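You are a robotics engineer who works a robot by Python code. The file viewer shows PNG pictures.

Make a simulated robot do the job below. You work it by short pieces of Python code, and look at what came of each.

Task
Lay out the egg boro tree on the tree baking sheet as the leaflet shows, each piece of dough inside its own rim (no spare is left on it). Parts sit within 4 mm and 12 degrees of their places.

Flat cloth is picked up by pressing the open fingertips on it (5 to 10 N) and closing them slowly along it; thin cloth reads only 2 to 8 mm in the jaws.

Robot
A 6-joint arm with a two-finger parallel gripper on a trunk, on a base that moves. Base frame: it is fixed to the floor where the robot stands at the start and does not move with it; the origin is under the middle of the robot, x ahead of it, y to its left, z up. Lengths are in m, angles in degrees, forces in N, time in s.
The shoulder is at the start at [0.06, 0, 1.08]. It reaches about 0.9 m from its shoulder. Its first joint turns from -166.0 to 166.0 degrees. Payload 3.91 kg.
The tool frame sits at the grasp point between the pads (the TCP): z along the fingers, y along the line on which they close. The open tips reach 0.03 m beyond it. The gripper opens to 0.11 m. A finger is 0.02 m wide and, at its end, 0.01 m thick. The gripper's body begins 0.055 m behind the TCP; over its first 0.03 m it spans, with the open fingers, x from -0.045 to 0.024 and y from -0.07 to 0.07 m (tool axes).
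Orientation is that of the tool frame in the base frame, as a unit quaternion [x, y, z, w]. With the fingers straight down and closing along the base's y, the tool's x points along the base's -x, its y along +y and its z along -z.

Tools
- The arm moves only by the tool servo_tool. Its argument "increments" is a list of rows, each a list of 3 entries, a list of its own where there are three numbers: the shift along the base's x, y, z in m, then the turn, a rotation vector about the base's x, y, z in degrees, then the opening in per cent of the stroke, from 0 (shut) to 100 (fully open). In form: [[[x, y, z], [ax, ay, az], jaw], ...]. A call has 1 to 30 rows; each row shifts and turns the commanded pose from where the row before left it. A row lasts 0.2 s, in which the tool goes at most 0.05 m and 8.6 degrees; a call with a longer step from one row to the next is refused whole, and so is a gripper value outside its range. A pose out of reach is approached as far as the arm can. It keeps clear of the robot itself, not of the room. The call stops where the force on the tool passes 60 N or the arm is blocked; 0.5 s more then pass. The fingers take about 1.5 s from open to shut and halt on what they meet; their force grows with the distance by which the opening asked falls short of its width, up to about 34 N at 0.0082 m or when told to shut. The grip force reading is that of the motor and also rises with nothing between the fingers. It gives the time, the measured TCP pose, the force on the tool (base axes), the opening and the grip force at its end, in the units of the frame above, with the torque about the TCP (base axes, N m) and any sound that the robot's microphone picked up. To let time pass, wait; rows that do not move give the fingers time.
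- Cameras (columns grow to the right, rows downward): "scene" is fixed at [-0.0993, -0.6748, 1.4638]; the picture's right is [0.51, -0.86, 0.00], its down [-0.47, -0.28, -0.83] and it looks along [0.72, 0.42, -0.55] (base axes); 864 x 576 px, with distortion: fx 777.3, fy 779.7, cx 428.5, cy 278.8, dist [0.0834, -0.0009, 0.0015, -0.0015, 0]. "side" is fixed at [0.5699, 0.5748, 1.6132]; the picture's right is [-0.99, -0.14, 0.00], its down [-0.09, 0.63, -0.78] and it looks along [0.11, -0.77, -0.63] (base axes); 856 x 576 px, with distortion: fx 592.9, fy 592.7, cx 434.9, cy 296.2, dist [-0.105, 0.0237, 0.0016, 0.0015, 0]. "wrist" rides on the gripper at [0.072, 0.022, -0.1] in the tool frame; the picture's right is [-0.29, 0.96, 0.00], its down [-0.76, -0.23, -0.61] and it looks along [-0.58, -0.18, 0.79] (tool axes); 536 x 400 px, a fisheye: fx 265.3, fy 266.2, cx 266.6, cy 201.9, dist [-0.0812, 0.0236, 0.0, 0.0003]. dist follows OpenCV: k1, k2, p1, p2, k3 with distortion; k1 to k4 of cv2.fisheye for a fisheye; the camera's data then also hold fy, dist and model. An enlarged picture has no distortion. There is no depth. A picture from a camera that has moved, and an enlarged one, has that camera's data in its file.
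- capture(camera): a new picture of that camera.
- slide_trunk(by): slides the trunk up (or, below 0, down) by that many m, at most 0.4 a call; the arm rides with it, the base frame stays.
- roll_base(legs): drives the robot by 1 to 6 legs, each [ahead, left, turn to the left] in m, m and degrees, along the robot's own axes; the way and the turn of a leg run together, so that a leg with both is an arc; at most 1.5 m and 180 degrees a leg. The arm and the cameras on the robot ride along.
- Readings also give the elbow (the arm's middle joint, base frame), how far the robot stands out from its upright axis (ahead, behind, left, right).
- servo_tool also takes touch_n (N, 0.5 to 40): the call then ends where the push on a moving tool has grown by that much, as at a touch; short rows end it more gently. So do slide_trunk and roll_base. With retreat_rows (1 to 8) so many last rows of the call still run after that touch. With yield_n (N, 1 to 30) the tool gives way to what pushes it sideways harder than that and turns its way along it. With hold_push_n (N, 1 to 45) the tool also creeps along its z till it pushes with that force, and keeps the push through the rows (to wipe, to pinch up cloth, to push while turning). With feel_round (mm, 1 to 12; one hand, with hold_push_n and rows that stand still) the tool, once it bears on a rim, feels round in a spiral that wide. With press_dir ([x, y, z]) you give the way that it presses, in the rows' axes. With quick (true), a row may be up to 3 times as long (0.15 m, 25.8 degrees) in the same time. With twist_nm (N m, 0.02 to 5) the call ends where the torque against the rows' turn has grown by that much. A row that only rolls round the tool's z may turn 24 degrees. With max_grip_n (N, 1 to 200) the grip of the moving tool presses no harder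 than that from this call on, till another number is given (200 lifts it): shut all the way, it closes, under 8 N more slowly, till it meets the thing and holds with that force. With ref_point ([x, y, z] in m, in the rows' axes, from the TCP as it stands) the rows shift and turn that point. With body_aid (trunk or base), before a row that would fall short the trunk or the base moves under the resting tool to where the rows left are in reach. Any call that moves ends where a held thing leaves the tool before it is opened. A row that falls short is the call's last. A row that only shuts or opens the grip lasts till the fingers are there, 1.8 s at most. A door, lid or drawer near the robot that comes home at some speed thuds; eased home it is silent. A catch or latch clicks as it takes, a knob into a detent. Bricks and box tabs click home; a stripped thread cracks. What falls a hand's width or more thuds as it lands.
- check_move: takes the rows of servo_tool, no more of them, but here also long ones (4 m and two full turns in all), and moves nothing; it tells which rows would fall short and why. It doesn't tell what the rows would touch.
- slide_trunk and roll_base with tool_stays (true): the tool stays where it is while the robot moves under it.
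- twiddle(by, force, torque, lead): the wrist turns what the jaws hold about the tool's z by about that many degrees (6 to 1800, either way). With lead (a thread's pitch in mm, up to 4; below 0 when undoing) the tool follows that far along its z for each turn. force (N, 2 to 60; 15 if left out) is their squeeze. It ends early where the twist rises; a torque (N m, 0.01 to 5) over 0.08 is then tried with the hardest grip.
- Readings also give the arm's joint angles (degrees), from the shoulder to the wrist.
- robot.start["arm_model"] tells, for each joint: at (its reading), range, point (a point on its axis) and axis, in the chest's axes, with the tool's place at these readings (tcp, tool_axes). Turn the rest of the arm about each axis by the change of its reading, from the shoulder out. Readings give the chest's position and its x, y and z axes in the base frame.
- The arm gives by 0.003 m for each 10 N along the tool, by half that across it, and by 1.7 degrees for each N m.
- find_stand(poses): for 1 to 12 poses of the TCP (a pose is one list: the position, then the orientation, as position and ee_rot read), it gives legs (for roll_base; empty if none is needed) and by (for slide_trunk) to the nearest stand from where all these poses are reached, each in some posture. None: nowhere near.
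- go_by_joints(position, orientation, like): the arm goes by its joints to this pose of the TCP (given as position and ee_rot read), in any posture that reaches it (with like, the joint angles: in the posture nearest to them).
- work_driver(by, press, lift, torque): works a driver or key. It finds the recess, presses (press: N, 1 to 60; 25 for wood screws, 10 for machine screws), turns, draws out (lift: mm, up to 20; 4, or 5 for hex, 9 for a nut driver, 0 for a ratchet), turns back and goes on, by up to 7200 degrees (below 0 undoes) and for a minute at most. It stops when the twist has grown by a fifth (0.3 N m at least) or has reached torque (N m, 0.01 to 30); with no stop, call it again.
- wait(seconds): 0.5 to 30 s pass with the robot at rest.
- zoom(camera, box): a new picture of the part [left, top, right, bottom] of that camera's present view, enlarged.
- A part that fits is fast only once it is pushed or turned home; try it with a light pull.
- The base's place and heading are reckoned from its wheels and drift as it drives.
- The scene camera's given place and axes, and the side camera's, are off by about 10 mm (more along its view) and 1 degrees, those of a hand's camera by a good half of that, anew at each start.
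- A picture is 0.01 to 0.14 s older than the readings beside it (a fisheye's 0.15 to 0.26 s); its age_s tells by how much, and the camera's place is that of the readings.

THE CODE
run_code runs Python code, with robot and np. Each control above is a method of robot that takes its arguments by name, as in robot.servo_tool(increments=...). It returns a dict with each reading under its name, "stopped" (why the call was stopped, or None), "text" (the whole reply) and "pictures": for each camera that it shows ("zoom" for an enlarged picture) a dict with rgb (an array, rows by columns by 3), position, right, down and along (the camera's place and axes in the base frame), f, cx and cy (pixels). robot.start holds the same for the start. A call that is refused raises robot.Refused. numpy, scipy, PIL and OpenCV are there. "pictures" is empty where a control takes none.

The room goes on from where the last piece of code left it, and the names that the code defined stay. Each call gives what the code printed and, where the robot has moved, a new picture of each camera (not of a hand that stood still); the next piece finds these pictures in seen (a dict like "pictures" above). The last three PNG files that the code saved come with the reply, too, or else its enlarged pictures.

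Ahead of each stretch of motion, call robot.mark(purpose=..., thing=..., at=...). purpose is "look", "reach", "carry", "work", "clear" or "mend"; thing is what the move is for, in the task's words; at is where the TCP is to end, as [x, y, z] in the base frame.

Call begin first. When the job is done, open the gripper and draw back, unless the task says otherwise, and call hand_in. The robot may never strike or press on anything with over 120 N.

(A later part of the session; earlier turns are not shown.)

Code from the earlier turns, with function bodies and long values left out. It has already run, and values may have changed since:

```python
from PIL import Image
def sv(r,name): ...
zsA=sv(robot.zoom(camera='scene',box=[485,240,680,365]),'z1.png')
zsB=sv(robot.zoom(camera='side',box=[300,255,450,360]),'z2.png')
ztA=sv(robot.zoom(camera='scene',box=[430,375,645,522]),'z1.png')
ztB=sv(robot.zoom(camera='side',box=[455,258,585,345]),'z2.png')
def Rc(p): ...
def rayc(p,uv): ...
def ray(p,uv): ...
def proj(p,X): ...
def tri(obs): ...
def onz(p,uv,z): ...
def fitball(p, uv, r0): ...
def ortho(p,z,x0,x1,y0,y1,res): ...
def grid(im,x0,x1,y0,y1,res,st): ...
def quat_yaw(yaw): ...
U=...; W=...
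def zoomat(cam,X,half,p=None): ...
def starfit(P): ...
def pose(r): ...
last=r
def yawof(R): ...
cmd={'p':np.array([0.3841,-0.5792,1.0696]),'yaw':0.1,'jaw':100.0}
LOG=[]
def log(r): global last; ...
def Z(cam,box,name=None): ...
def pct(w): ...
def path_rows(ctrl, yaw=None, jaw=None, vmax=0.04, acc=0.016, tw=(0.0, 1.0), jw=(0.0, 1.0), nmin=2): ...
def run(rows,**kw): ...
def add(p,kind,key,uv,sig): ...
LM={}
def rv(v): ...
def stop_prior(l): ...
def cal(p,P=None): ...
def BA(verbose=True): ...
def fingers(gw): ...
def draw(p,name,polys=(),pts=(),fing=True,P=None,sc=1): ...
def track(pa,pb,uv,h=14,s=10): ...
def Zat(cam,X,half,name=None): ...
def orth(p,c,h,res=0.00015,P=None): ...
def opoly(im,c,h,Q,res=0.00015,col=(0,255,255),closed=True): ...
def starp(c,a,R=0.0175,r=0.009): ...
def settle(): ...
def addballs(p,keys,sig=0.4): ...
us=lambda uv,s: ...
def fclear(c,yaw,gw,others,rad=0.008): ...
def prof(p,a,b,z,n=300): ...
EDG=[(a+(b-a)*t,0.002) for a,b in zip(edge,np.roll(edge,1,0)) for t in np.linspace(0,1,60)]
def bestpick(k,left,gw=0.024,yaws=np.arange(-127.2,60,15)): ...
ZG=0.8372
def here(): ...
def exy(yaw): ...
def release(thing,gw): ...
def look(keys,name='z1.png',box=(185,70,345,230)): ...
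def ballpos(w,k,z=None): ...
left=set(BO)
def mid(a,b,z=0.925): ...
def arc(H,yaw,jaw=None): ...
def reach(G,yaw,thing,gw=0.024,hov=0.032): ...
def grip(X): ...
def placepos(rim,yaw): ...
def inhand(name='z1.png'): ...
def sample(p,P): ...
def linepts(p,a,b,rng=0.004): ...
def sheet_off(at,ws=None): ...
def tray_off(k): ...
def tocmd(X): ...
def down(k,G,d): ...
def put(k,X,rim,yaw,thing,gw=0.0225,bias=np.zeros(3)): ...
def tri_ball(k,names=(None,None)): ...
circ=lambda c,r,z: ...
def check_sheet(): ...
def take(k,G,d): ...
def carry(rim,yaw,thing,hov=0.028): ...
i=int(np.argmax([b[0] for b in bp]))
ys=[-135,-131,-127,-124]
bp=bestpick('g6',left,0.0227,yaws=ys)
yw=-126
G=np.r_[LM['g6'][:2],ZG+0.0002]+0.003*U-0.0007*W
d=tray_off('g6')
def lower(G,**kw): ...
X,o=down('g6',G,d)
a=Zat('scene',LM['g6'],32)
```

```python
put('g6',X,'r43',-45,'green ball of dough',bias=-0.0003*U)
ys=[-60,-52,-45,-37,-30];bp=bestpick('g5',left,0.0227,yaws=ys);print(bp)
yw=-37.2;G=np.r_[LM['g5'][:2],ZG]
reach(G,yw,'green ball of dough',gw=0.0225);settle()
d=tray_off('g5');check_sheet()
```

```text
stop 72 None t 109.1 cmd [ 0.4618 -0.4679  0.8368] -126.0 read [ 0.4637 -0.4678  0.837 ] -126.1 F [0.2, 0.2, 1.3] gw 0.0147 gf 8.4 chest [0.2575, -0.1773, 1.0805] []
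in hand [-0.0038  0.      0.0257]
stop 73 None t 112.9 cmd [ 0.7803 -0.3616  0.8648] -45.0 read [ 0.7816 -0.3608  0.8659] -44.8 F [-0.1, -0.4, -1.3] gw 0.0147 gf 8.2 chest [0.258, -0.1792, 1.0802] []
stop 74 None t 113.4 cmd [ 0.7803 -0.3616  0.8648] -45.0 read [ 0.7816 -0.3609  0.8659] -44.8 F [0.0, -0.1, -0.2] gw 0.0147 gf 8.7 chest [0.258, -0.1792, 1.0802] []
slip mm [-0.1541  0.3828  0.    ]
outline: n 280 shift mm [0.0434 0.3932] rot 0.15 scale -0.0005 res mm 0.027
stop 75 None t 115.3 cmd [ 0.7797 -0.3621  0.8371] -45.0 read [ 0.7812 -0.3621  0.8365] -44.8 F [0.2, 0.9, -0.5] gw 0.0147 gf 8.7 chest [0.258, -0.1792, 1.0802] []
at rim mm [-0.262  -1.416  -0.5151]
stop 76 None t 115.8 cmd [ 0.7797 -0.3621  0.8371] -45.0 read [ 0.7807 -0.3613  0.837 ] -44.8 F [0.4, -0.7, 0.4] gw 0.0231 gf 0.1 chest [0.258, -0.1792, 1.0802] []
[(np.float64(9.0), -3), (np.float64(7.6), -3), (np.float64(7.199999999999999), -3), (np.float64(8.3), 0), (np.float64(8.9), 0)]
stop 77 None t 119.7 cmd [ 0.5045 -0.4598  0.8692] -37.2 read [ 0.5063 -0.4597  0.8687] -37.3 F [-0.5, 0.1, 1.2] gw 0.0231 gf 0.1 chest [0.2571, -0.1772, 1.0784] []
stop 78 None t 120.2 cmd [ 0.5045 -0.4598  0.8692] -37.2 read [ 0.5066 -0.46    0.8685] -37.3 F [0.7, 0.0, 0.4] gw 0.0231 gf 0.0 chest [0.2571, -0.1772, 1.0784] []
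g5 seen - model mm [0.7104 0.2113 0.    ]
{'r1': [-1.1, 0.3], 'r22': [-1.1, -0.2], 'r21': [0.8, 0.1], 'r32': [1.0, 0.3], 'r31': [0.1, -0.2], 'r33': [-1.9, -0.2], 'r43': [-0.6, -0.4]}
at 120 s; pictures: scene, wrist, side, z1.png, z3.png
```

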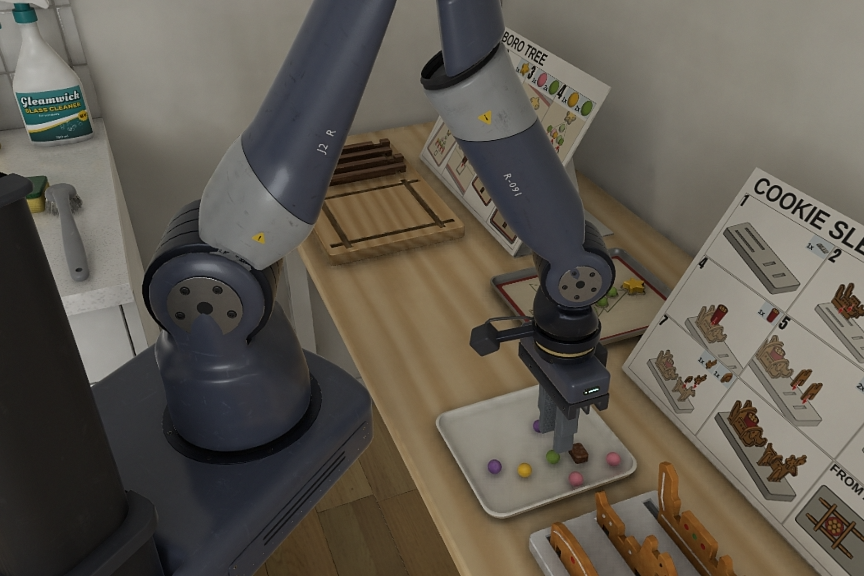

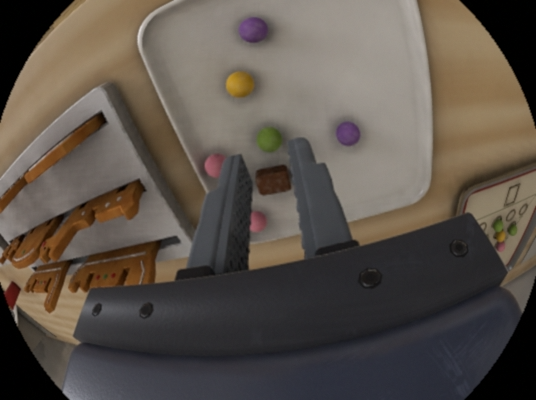

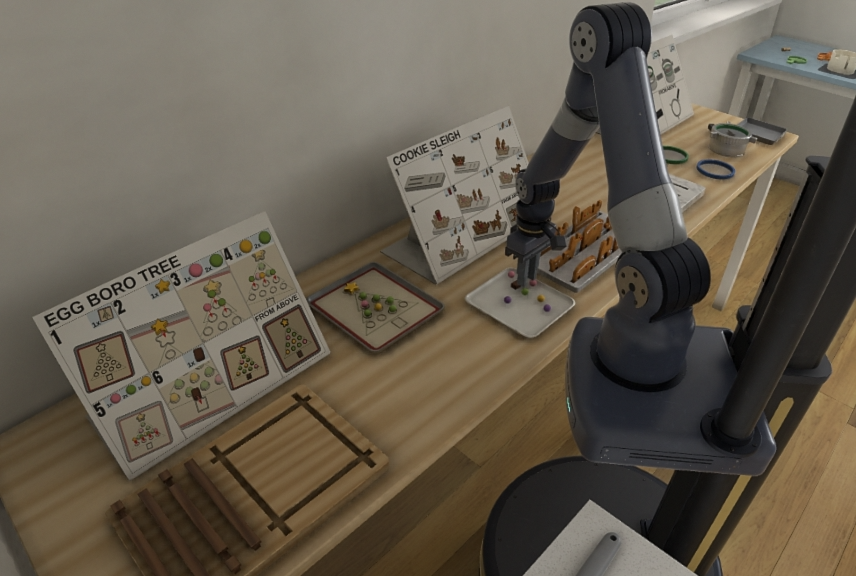

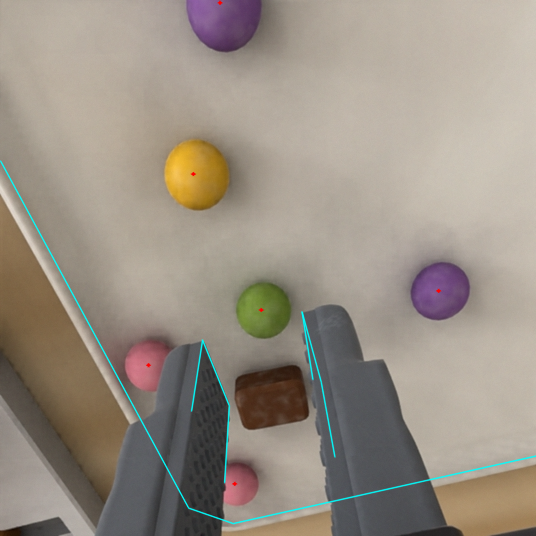

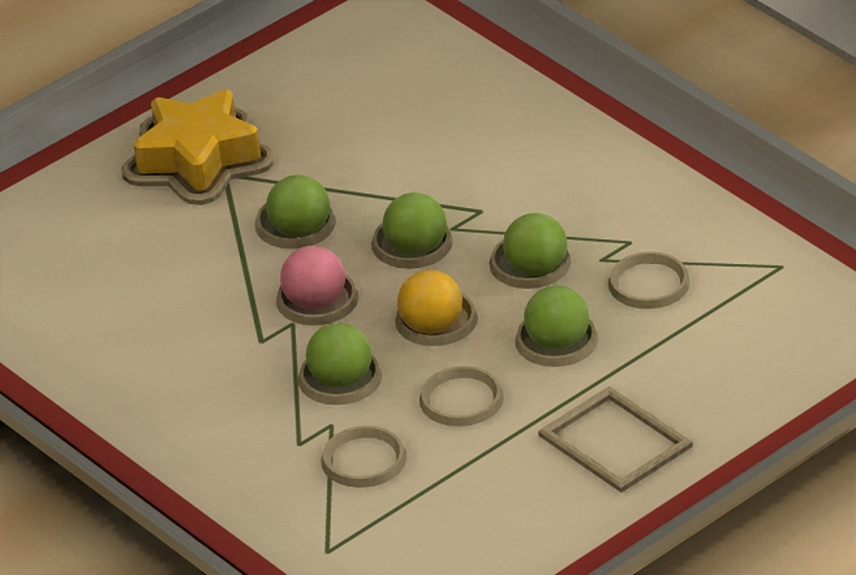

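```python
X=take('g5',G,d)
put('g5',X,'r42',-37.2,'green ball of dough',gw=0.0198,bias=0.0005*U)
ys=[-105,-97,-90,-82];bp=bestpick('y2',left,0.0235,yaws=ys);print(bp)
yw=-92;G=np.r_[LM['y2'][:2],ZG]
assert last['gripper_width']>0.0185
reach(G,yw,'yellow ball of dough',gw=0.0235);settle()
d=tray_off('y2');check_sheet()
```

```text
stop 79 None t 121.8 cmd [ 0.5044 -0.4589  0.8371] -37.2 read [ 0.5063 -0.4598  0.8364] -37.3 F [0.3, 0.5, 0.1] gw 0.0231 gf 0.1 chest [0.2572, -0.1773, 1.0784] []
stop 80 None t 122.3 cmd [ 0.5044 -0.4589  0.8371] -37.2 read [ 0.5063 -0.4597  0.8365] -37.3 F [0.4, -0.1, 1.0] gw 0.0231 gf 0.0 chest [0.2571, -0.1773, 1.0784] []
ball in tool mm [-0.4848  0.2214 25.6843]
stop 81 None t 123.3 cmd [ 0.5044 -0.4589  0.8371] -37.2 read [ 0.5061 -0.4593  0.8361] -37.3 F [-0.5, 0.4, -1.1] gw 0.0145 gf 8.7 chest [0.2572, -0.1773, 1.0784] []
in hand [-0.0005  0.      0.0257]
stop 82 None t 127.3 cmd [ 0.8011 -0.3394  0.8648] -37.2 read [ 0.8026 -0.3403  0.8666] -37.3 F [0.0, -0.1, 0.7] gw 0.0145 gf 8.7 chest [0.2582, -0.1776, 1.0796] []
stop 83 None t 127.8 cmd [ 0.8011 -0.3394  0.8648] -37.2 read [ 0.8026 -0.3403  0.8667] -37.3 F [0.7, 0.0, 0.3] gw 0.0145 gf 9.0 chest [0.2582, -0.1776, 1.0796] []
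slip mm [ 0.2046 -0.1161  0.    ]
outline: n 224 shift mm [ 0.8928 -0.8353] rot 0.02 scale -0.0005 res mm 0.026
stop 84 None t 129.5 cmd [ 0.8014 -0.3381  0.8371] -37.2 read [ 0.8029 -0.338   0.8378] -37.3 F [0.0, 0.0, 0.0] gw 0.0145 gf 8.3 chest [0.2583, -0.1776, 1.0796] []
at rim mm [0.4977 1.2659 0.3958]
stop 85 None t 130.1 cmd [ 0.8014 -0.3381  0.8371] -37.2 read [ 0.8033 -0.3378  0.8373] -37.3 F [0.8, 0.2, -0.3] gw 0.0194 gf 0.1 chest [0.2583, -0.1776, 1.0796] []
[(np.float64(11.1), 3), (np.float64(13.700000000000001), 3), (np.float64(15.500000000000002), 3), (np.float64(16.2), 3)]
stop 86 None t 134.2 cmd [ 0.4699 -0.4406  0.8692] -92.0 read [ 0.471  -0.4404  0.8694] -91.6 F [0.0, -0.2, 0.3] gw 0.0227 gf 0.1 chest [0.2574, -0.1778, 1.0799] []
stop 87 None t 134.7 cmd [ 0.4699 -0.4406  0.8692] -92.0 read [ 0.4711 -0.4404  0.8694] -91.6 F [0.4, 0.1, 0.5] gw 0.0227 gf 0.1 chest [0.2573, -0.1778, 1.0799] []
y2 seen - model mm [0.4895 0.3215 0.    ]
{'r1': [-1.1, 0.3], 'r22': [-1.1, -0.2], 'r21': [0.7, 0.1], 'r32': [1.0, 0.3], 'r31': [0.0, -0.2], 'r33': [-1.9, -0.2], 'r43': [-0.4, -0.4], 'r42': [-0.0, 0.1]}
at 135 s; pictures: scene, wrist, side, z1.png, z3.png
```

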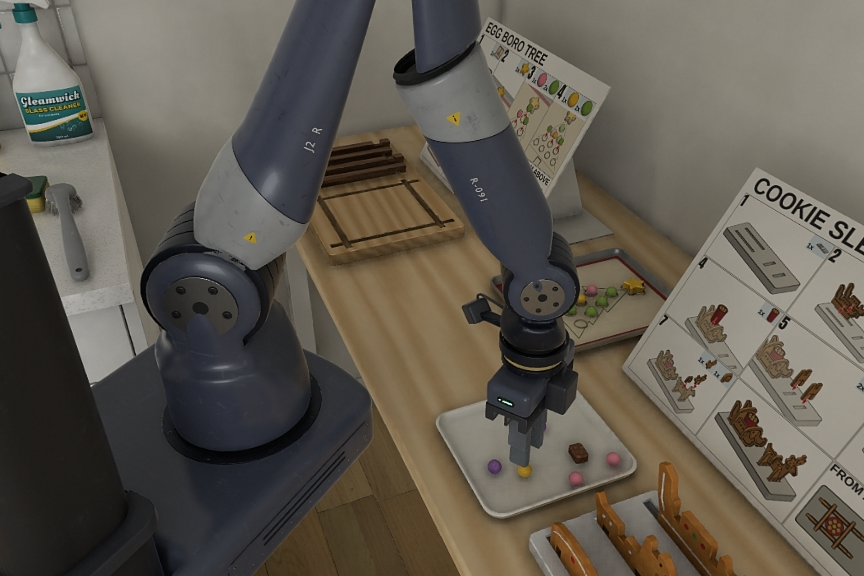

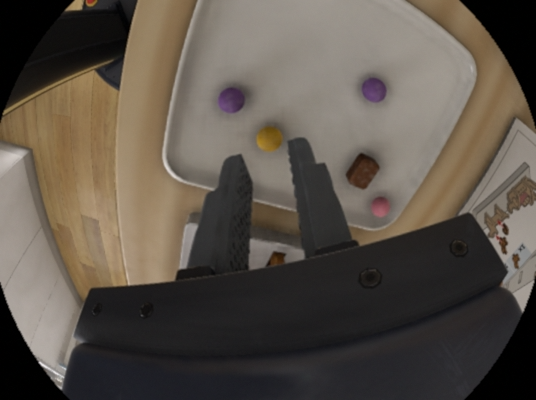

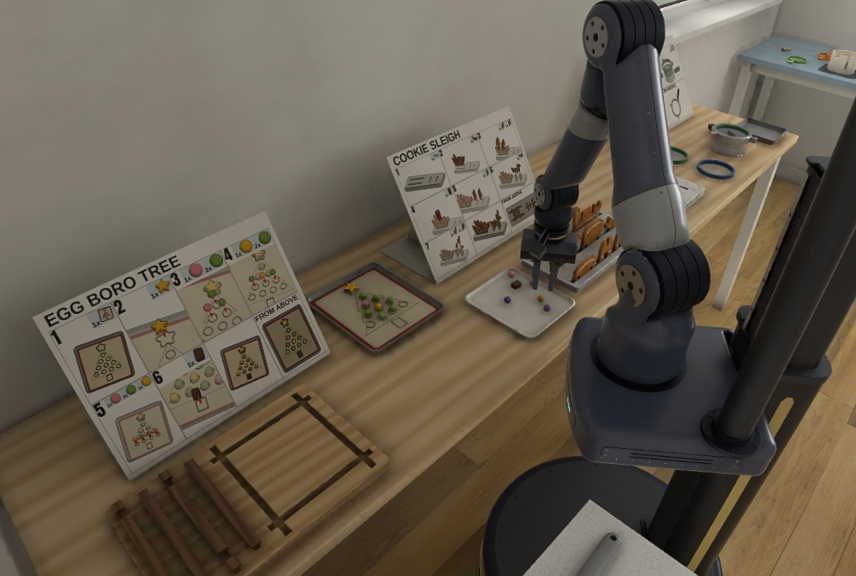

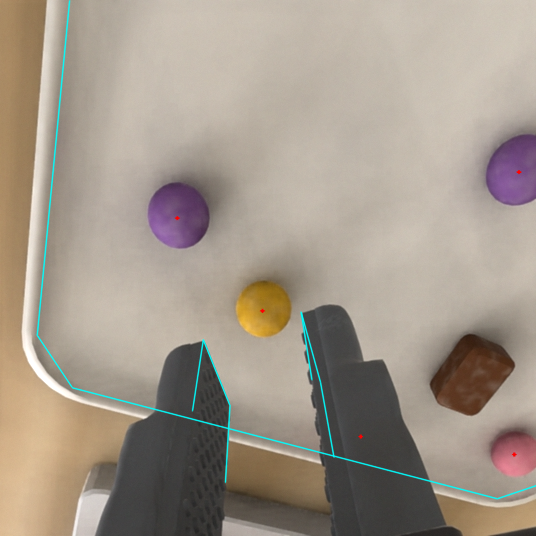

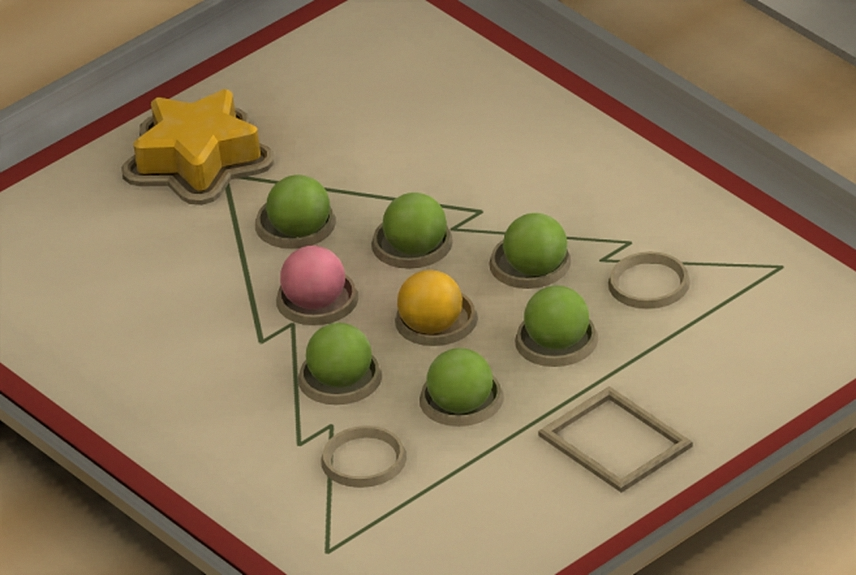

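```python
X=take('y2',G,d)
put('y2',X,'r41',-97.2,'yellow ball of dough')
ys=[-129,-127,-125.5,-124];bp=bestpick('p2',left,0.023,yaws=ys);print(bp)
yw=-126.5;G=np.r_[LM['p2'][:2],ZG+0.0002]+0.0033*U
reach(G,yw,'pink ball of dough',gw=0.0225);settle()
d=tray_off('p2');check_sheet()
```

```text
stop 88 None t 136.4 cmd [ 0.4707 -0.4398  0.8369] -92.0 read [ 0.4716 -0.4397  0.8374] -91.6 F [0.2, -0.5, -0.4] gw 0.0227 gf 0.1 chest [0.2574, -0.1779, 1.0799] []
stop 89 None t 136.9 cmd [ 0.4707 -0.4398  0.8369] -92.0 read [ 0.4715 -0.4397  0.8375] -91.6 F [-0.3, 0.2, 0.2] gw 0.0227 gf 0.1 chest [0.2574, -0.1778, 1.0799] []
ball in tool mm [-0.2455 -0.7238 26.7984]
stop 90 None t 137.9 cmd [ 0.4707 -0.4398  0.8369] -92.0 read [ 0.4719 -0.4403  0.839 ] -91.9 F [-0.1, -0.8, 0.8] gw 0.0148 gf 4.7 chest [0.2573, -0.1778, 1.0799] []
in hand [-0.0002  0.      0.0268]
stop 91 None t 142.3 cmd [ 0.8202 -0.3148  0.8659] -97.2 read [ 0.8203 -0.3149  0.8666] -97.0 F [0.2, 0.6, 0.3] gw 0.0148 gf 4.8 chest [0.2576, -0.1786, 1.0801] []
stop 92 None t 142.8 cmd [ 0.8202 -0.3148  0.8659] -97.2 read [ 0.8205 -0.3149  0.8666] -97.0 F [0.1, 0.0, -0.3] gw 0.0148 gf 4.7 chest [0.2576, -0.1786, 1.0801] []
slip mm [0.104 0.154 0.   ]
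outline: n 156 shift mm [0.6575 0.0817] rot 0.01 scale 0.0028 res mm 0.028
stop 93 None t 144.5 cmd [ 0.8211 -0.3142  0.8375] -97.2 read [ 0.8235 -0.3135  0.8387] -97.0 F [-0.3, -0.1, -0.4] gw 0.0148 gf 4.7 chest [0.2577, -0.1786, 1.0801] []
at rim mm [ 1.6322  0.4961 -0.2404]
stop 94 None t 145.1 cmd [ 0.8211 -0.3142  0.8375] -97.2 read [ 0.823 -0.313  0.839] -97.0 F [0.3, 0.4, 0.5] gw 0.0229 gf 0.1 chest [0.2576, -0.1786, 1.0801] []
[(np.float64(0.5), -3), (np.float64(1.2999999999999998), -3), (np.float64(0.7999999999999998), -3), (np.float64(0.19999999999999996), -3)]
stop 95 None t 149.4 cmd [ 0.4892 -0.4919  0.8694] -126.5 read [ 0.4916 -0.4912  0.8699] -126.2 F [0.2, 0.3, 0.4] gw 0.0229 gf 0.1 chest [0.2572, -0.1785, 1.0787] []
stop 96 None t 149.9 cmd [ 0.4892 -0.4919  0.8694] -126.5 read [ 0.491  -0.4915  0.8689] -126.2 F [-0.4, 0.2, -0.6] gw 0.0229 gf 0.1 chest [0.2572, -0.1785, 1.0787] []
p2 seen - model mm [0.4765 0.1006 0.    ]
{'r1': [-1.1, 0.4], 'r22': [-1.1, -0.2], 'r21': [0.8, 0.1], 'r32': [1.0, 0.3], 'r31': [-0.2, -0.2], 'r33': [-1.9, -0.2], 'r43': [-0.4, -0.4], 'r42': [-0.0, 0.1], 'r41': [1.0, -0.5]}
at 150 s; pictures: scene, wrist, side, z1.png, z3.png
```

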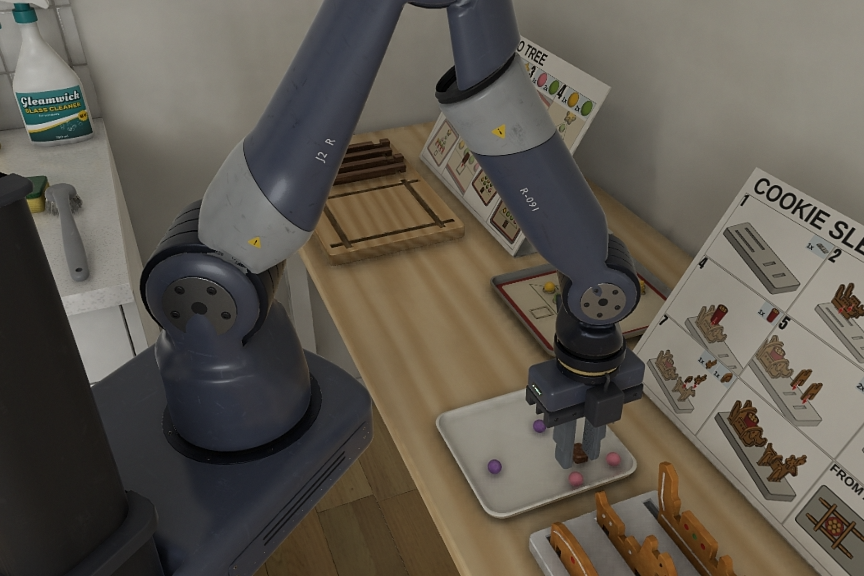

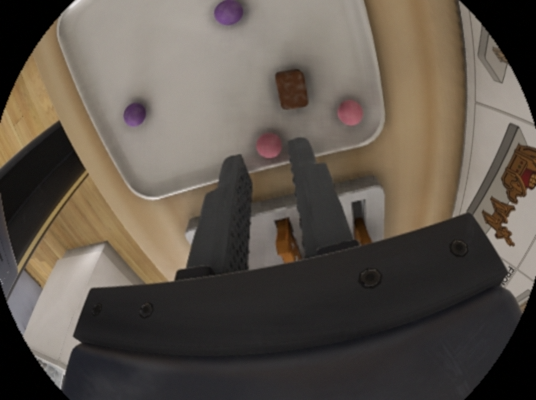

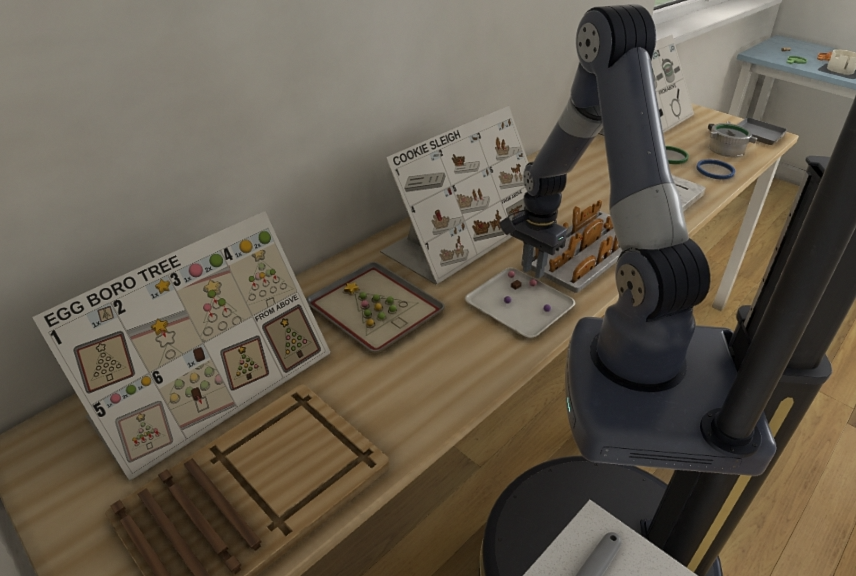

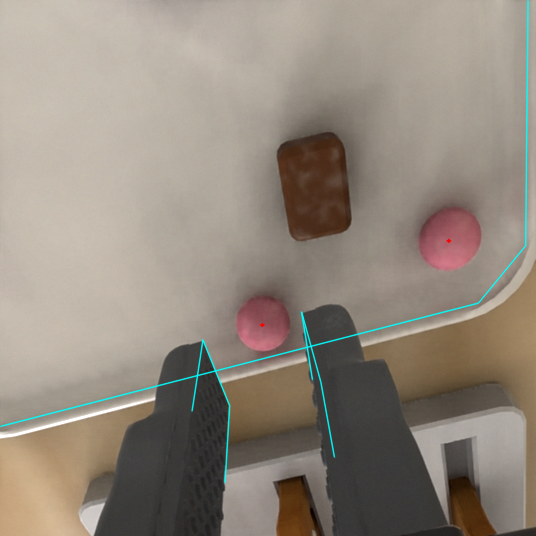

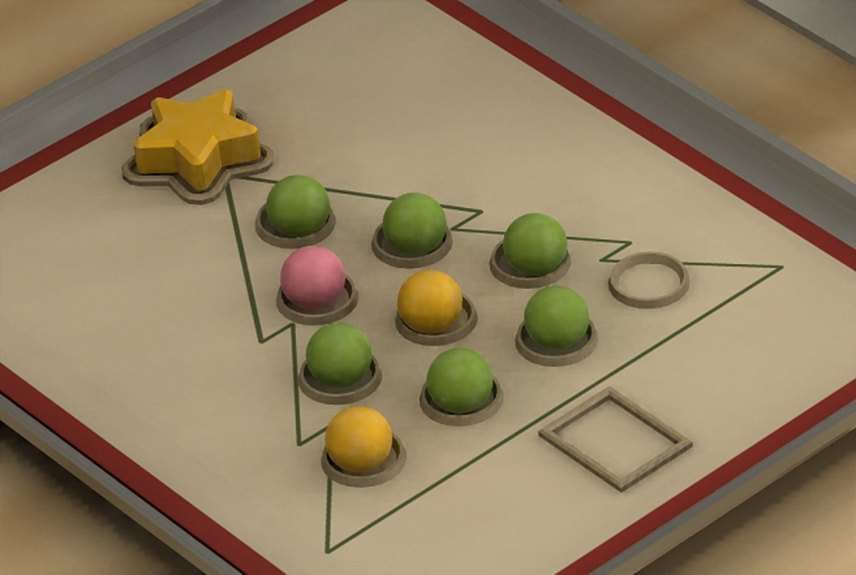

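```python
wt=Z('wrist',(250,50,335,135));dt=d.copy()
X,o=down('p2',G,d)
a=Zat('scene',LM['p2'],32);draw(a,'z2.png',pts=[LM[j] for j in left])
def rect(c,a,L,Wd):
    ex,ey=exy(a);return np.array([c+ex*L/2*i+ey*Wd/2*j for i,j in ((1,1),(1,-1),(-1,-1),(-1,1),(1,1))])
ct=np.array([0.5253,-0.4820,0.8150]);kA=zsA;kB=Zat('side',[0.767,-0.332,0.806],16)
ck=onz(cal(zsB),[(516,364),(561,338),(610,371),(567,399)],0.8062).mean(0);print(ck,onz(cal(zsA),[(196,320),(274,301),(308,337),(229,358)],0.8062).mean(0))
row1=np.hstack([opoly(orth(p,ct+s,.03),ct,.03,rect(ct,48,.02,.015)) for p,s in ((ztA,0),(ztB,0),(wt,dt))])
row2=np.hstack([opoly(orth(p,ck,.03),ck,.03,rect(ck,-37.2,.026,.02)) for p in (kA,kB,zsB)])
Image.fromarray(np.vstack([row1,row2])).save('z3.png')
```

```text
stop 97 None t 151.5 cmd [ 0.4886 -0.4917  0.8373] -126.5 read [ 0.4899 -0.4918  0.8376] -126.2 F [0.4, -0.6, 0.0] gw 0.0229 gf 0.0 chest [0.2572, -0.1786, 1.0787] []
stop 98 None t 152.0 cmd [ 0.4886 -0.4917  0.8373] -126.5 read [ 0.4899 -0.4919  0.8378] -126.2 F [0.3, -0.2, 0.1] gw 0.0229 gf 0.0 chest [0.2572, -0.1786, 1.0787] []
ball in tool mm [-2.4937  0.4917 27.0263]
[ 0.7621 -0.3277  0.8062] [ 0.7621 -0.3288  0.8062]
at 152 s; pictures: scene, wrist, side, z1.png, z2.png, z3.png
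```

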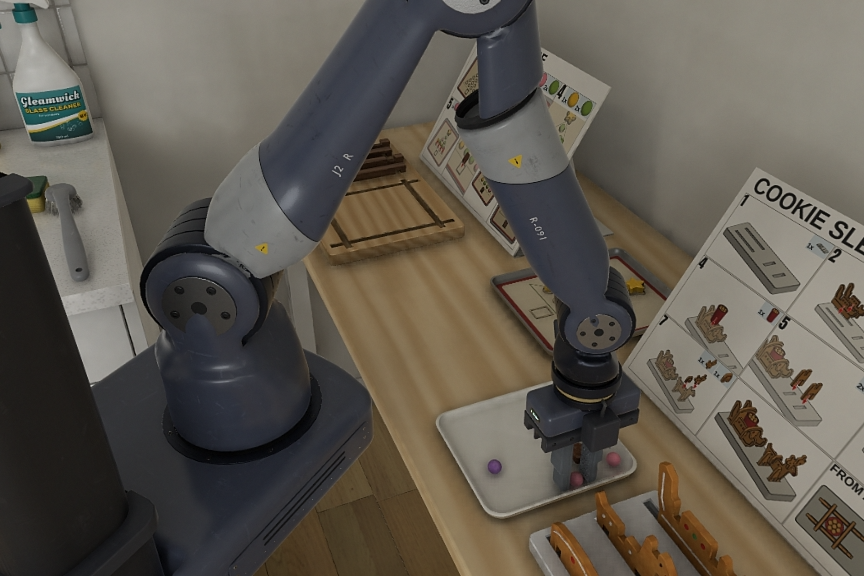

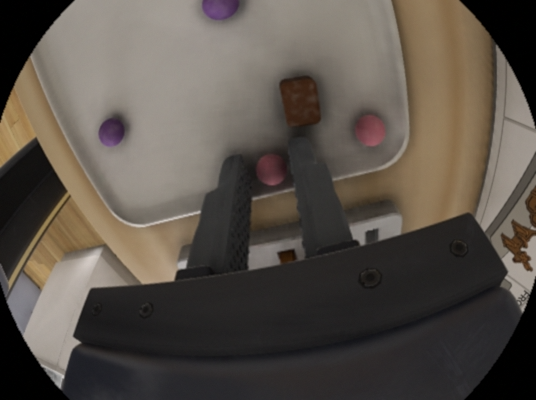

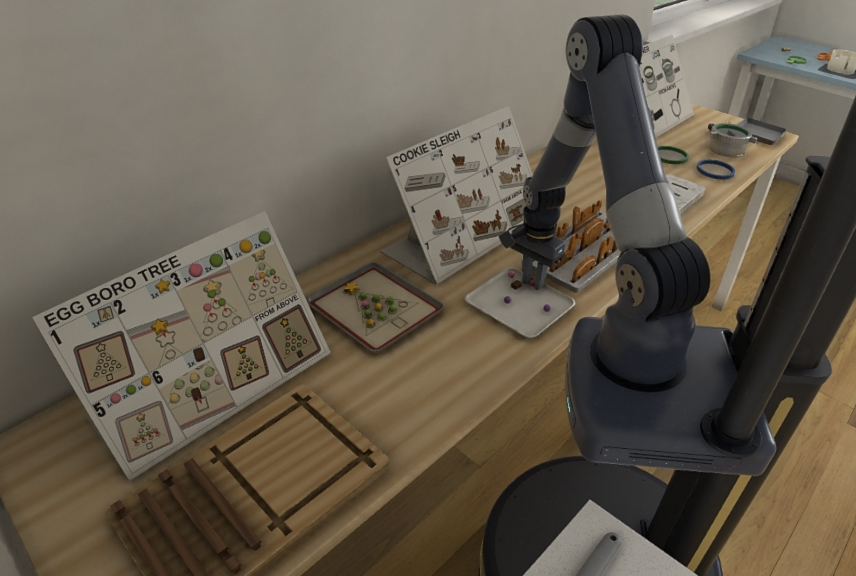

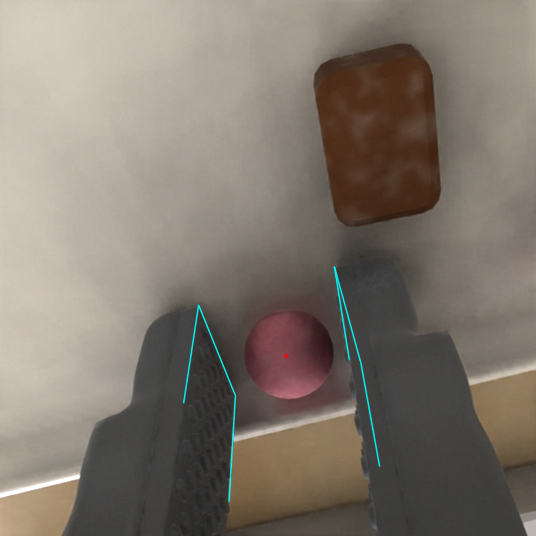

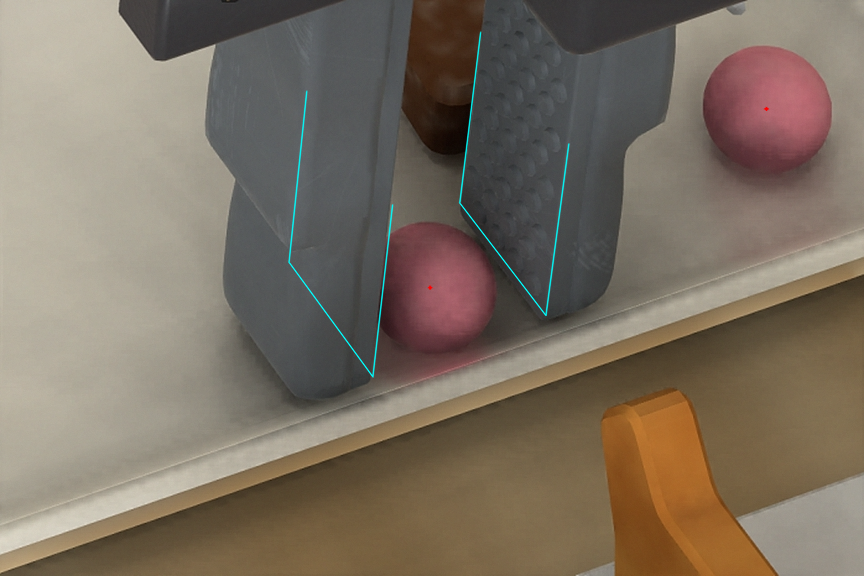

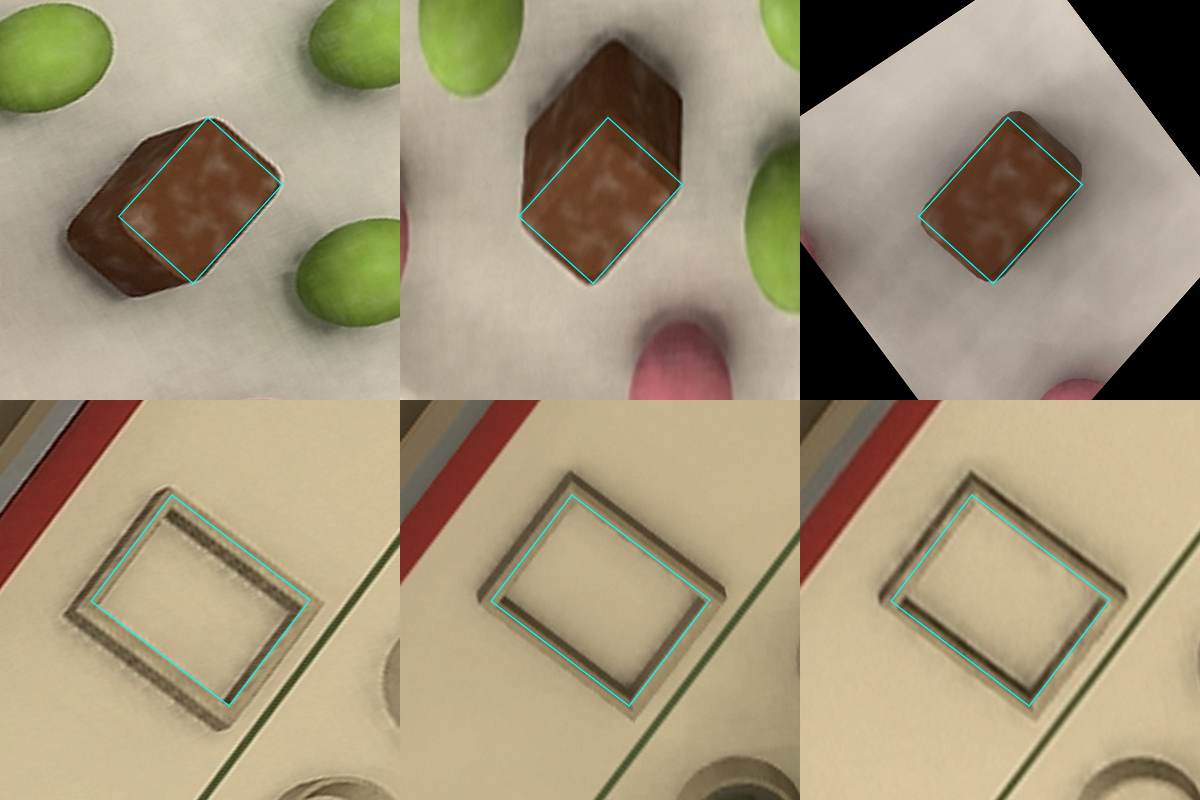

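```python
put('p2',X,'r44',-157.2,'pink ball of dough')
yw=-132.0;G=np.r_[ct[:2],0.8378]
print(fclear(G,yw,0.023,[(LM[j],.008) for j in left]+EDG))
reach(G,yw,'brown trunk of dough',gw=0.0225);settle()
d=tray_off('p3');check_sheet()
wt=Z('wrist',(215,85,325,195))
Image.fromarray(opoly(orth(wt,ct+d,.03,.0001),ct,.03,rect(ct,48,.02,.015),.0001)).save('z2.png')
```

```text
stop 99 None t 153.0 cmd [ 0.4886 -0.4917  0.8373] -126.5 read [ 0.4897 -0.4919  0.8375] -126.2 F [-0.1, -0.1, -1.1] gw 0.0145 gf 8.7 chest [0.2572, -0.1786, 1.0787] []
in hand [-0.0025  0.      0.027 ]
stop 100 None t 156.5 cmd [ 0.7664 -0.3881  0.8661] -157.2 read [ 0.7696 -0.3876  0.8666] -157.0 F [-0.2, 0.4, 0.1] gw 0.0145 gf 8.3 chest [0.2579, -0.1775, 1.0802] []
stop 101 None t 157.0 cmd [ 0.7664 -0.3881  0.8661] -157.2 read [ 0.7695 -0.3876  0.8667] -157.0 F [-0.3, -0.8, -0.1] gw 0.0145 gf 8.5 chest [0.2579, -0.1775, 1.0802] []
slip mm [-0.2877  0.0854  0.    ]
outline: n 322 shift mm [ 1.0731 -0.0846] rot 0.05 scale 0.0016 res mm 0.03
stop 102 None t 158.7 cmd [ 0.7661 -0.3881  0.8379] -157.2 read [ 0.7679 -0.3877  0.8382] -157.0 F [-0.3, 0.2, 0.4] gw 0.0145 gf 8.3 chest [0.2579, -0.1775, 1.0802] []
at rim mm [-0.4832 -0.023  -0.7923]
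stop 103 None t 159.3 cmd [ 0.7661 -0.3881  0.8379] -157.2 read [ 0.7684 -0.3884  0.8388] -157.0 F [0.0, -0.9, -0.4] gw 0.0228 gf 0.0 chest [0.2579, -0.1775, 1.0802] []
0.0068565010026707795
stop 104 None t 162.8 cmd [ 0.5243 -0.4825  0.8698] -132.0 read [ 0.5259 -0.483   0.8693] -132.1 F [-0.8, 0.0, -0.7] gw 0.0228 gf 0.0 chest [0.2576, -0.1791, 1.0792] []
stop 105 None t 163.3 cmd [ 0.5243 -0.4825  0.8698] -132.0 read [ 0.5258 -0.483   0.8694] -132.1 F [-0.2, 0.9, -0.4] gw 0.0228 gf 0.1 chest [0.2576, -0.1791, 1.0792] []
p3 seen - model mm [ 0.6555 -0.0894  0.    ]
{'r1': [-1.1, 0.3], 'r22': [-1.1, -0.2], 'r21': [0.7, 0.1], 'r32': [1.0, 0.3], 'r31': [-0.2, -0.1], 'r33': [-1.9, -0.2], 'r43': [-0.6, -0.4], 'r42': [0.0, 0.1], 'r41': [1.0, -0.5], 'r44': [0.1, 0.2]}
at 163 s; pictures: scene, wrist, side, z1.png, z3.png, z2.png
```

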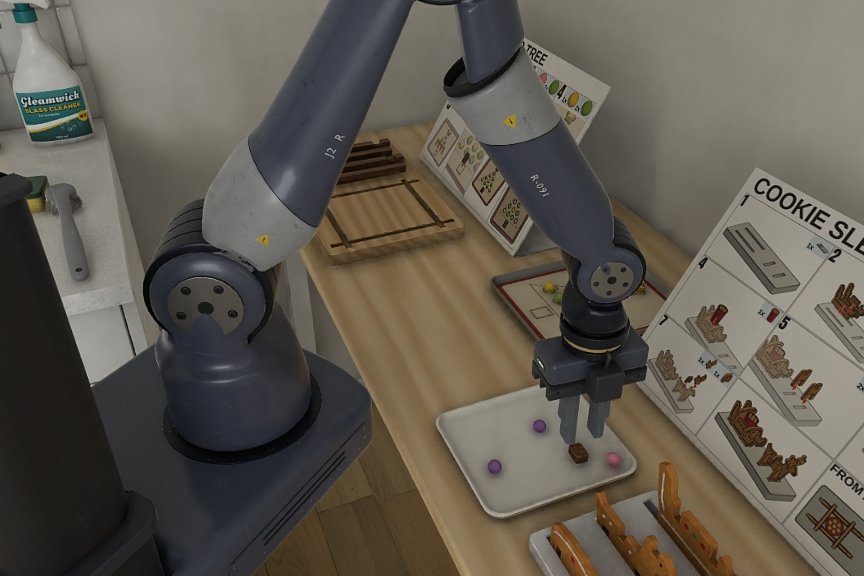

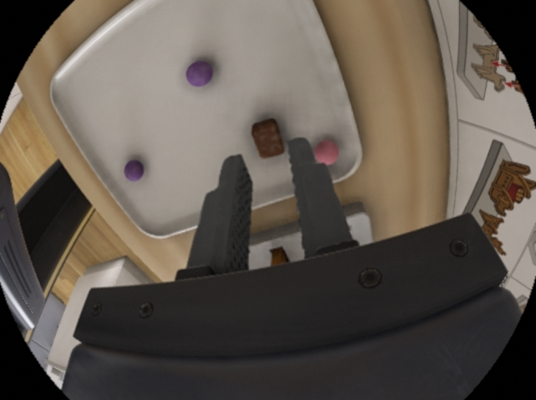

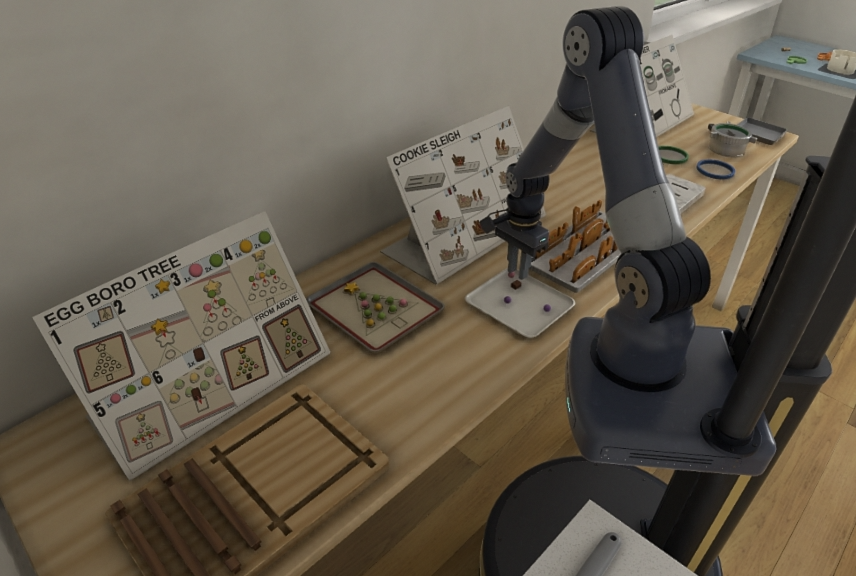

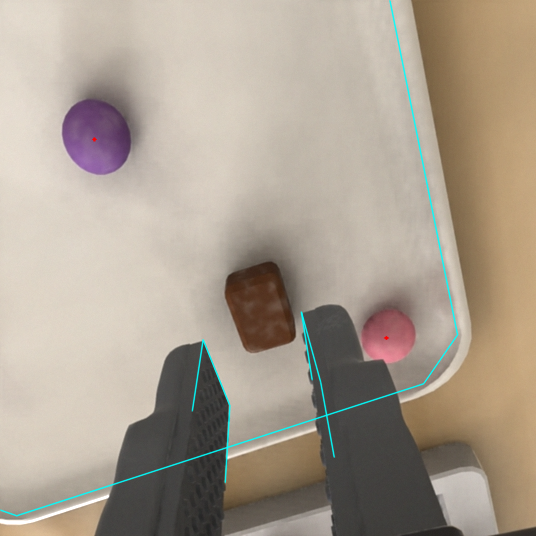

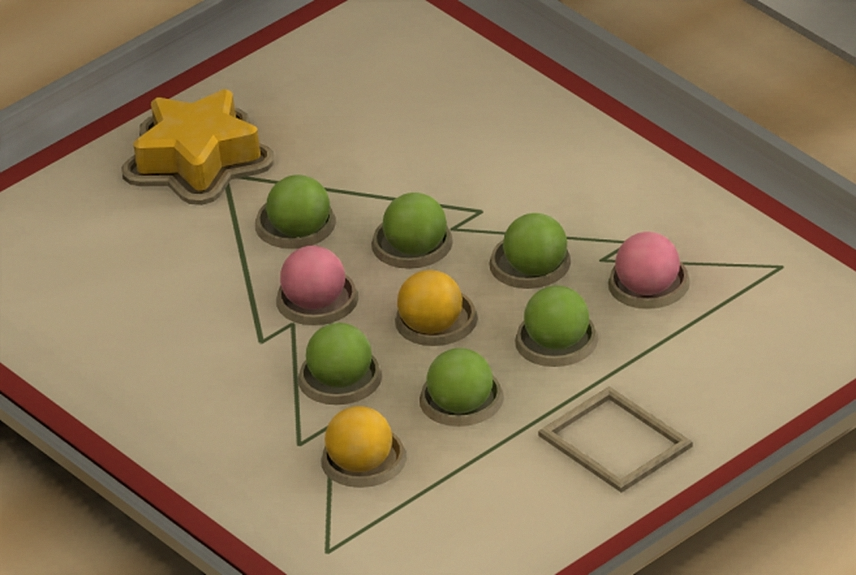

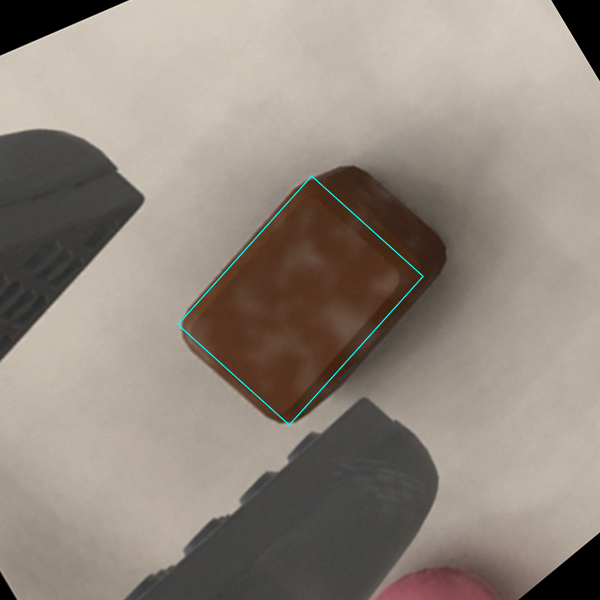

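```python
lower(G+d+[-0.0003,-0.0003,0]);zg=here()[2];zc=cmd['p'][2]
e=here()-G-d;print(e);assert np.linalg.norm(e)<0.0025
r=run([[[0,0,0],[0,0,0],0.0]],max_grip_n=8);assert 0.012<r['gripper_width']<0.018
wg=Z('wrist',(215,105,325,215))
CK=np.array([0.7626,-0.3284,0.806]);T=np.r_[CK[:2],0.8377]
robot.mark(purpose='carry',thing='brown trunk of dough',at=T.tolist())
arc(T-[0.0007,0.0007,0.0005]+[0,0,0.026],-37.2);settle()
d=sheet_off(CK);tp,tR=stop_prior(LOG[-1]);print('tcp true - rim',tp-d-CK)
wa=Z('wrist',(205,95,335,225));aa=Zat('scene',CK+[0,0,0.018],28);ba=Zat('side',CK+[0,0,0.018],22)
c=np.r_[CK[:2],0.8152+cmd['p'][2]-zc]
Image.fromarray(np.hstack([opoly(orth(p,c+s,.025,.000125),c,.025,rect(c,-37.2,.02,.015),.000125) for p,s in ((aa,0),(ba,0),(wa,d))])).save('z1.png')
draw(ba,'z2.png',[rect(c,-37.2,.021,.015),rect(c-[0,0,0.011],-37.2,.021,.015)],P=(tp-d,tR));draw(wa,'z3.png',[rect(CK,-37.2,.025,.019)],P=(tp-d,tR),fing=False)
```

```text
stop 106 None t 165.2 cmd [ 0.5245 -0.482   0.8377] -132.0 read [ 0.5254 -0.4818  0.8377] -132.1 F [0.0, -0.3, 0.5] gw 0.0228 gf 0.0 chest [0.2576, -0.1791, 1.0792] []
[-0.0007 -0.0001 -0.0003]
stop 107 None t 166.1 cmd [ 0.5245 -0.482   0.8377] -132.0 read [ 0.5253 -0.4817  0.838 ] -131.8 F [0.3, -0.3, 1.6] gw 0.0156 gf 8.9 chest [0.2576, -0.1791, 1.0792] []
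stop 108 None t 170.3 cmd [ 0.7619 -0.3291  0.8632] -37.2 read [ 0.7623 -0.3284  0.8621] -37.3 F [0.8, -0.3, 0.8] gw 0.0155 gf 10.0 chest [0.2577, -0.1784, 1.0784] []
stop 109 None t 170.8 cmd [ 0.7619 -0.3291  0.8632] -37.2 read [ 0.7622 -0.3284  0.862 ] -37.3 F [-0.2, -0.7, -0.6] gw 0.0155 gf 9.4 chest [0.2577, -0.1784, 1.0784] []
outline: n 76 shift mm [-0.106  -0.4662] rot 0.11 scale 0.0001 res mm 0.022
tcp true - rim [-0.0004  0.0005  0.0562]
at 171 s; pictures: scene, wrist, side, z1.png, z2.png, z3.png
```

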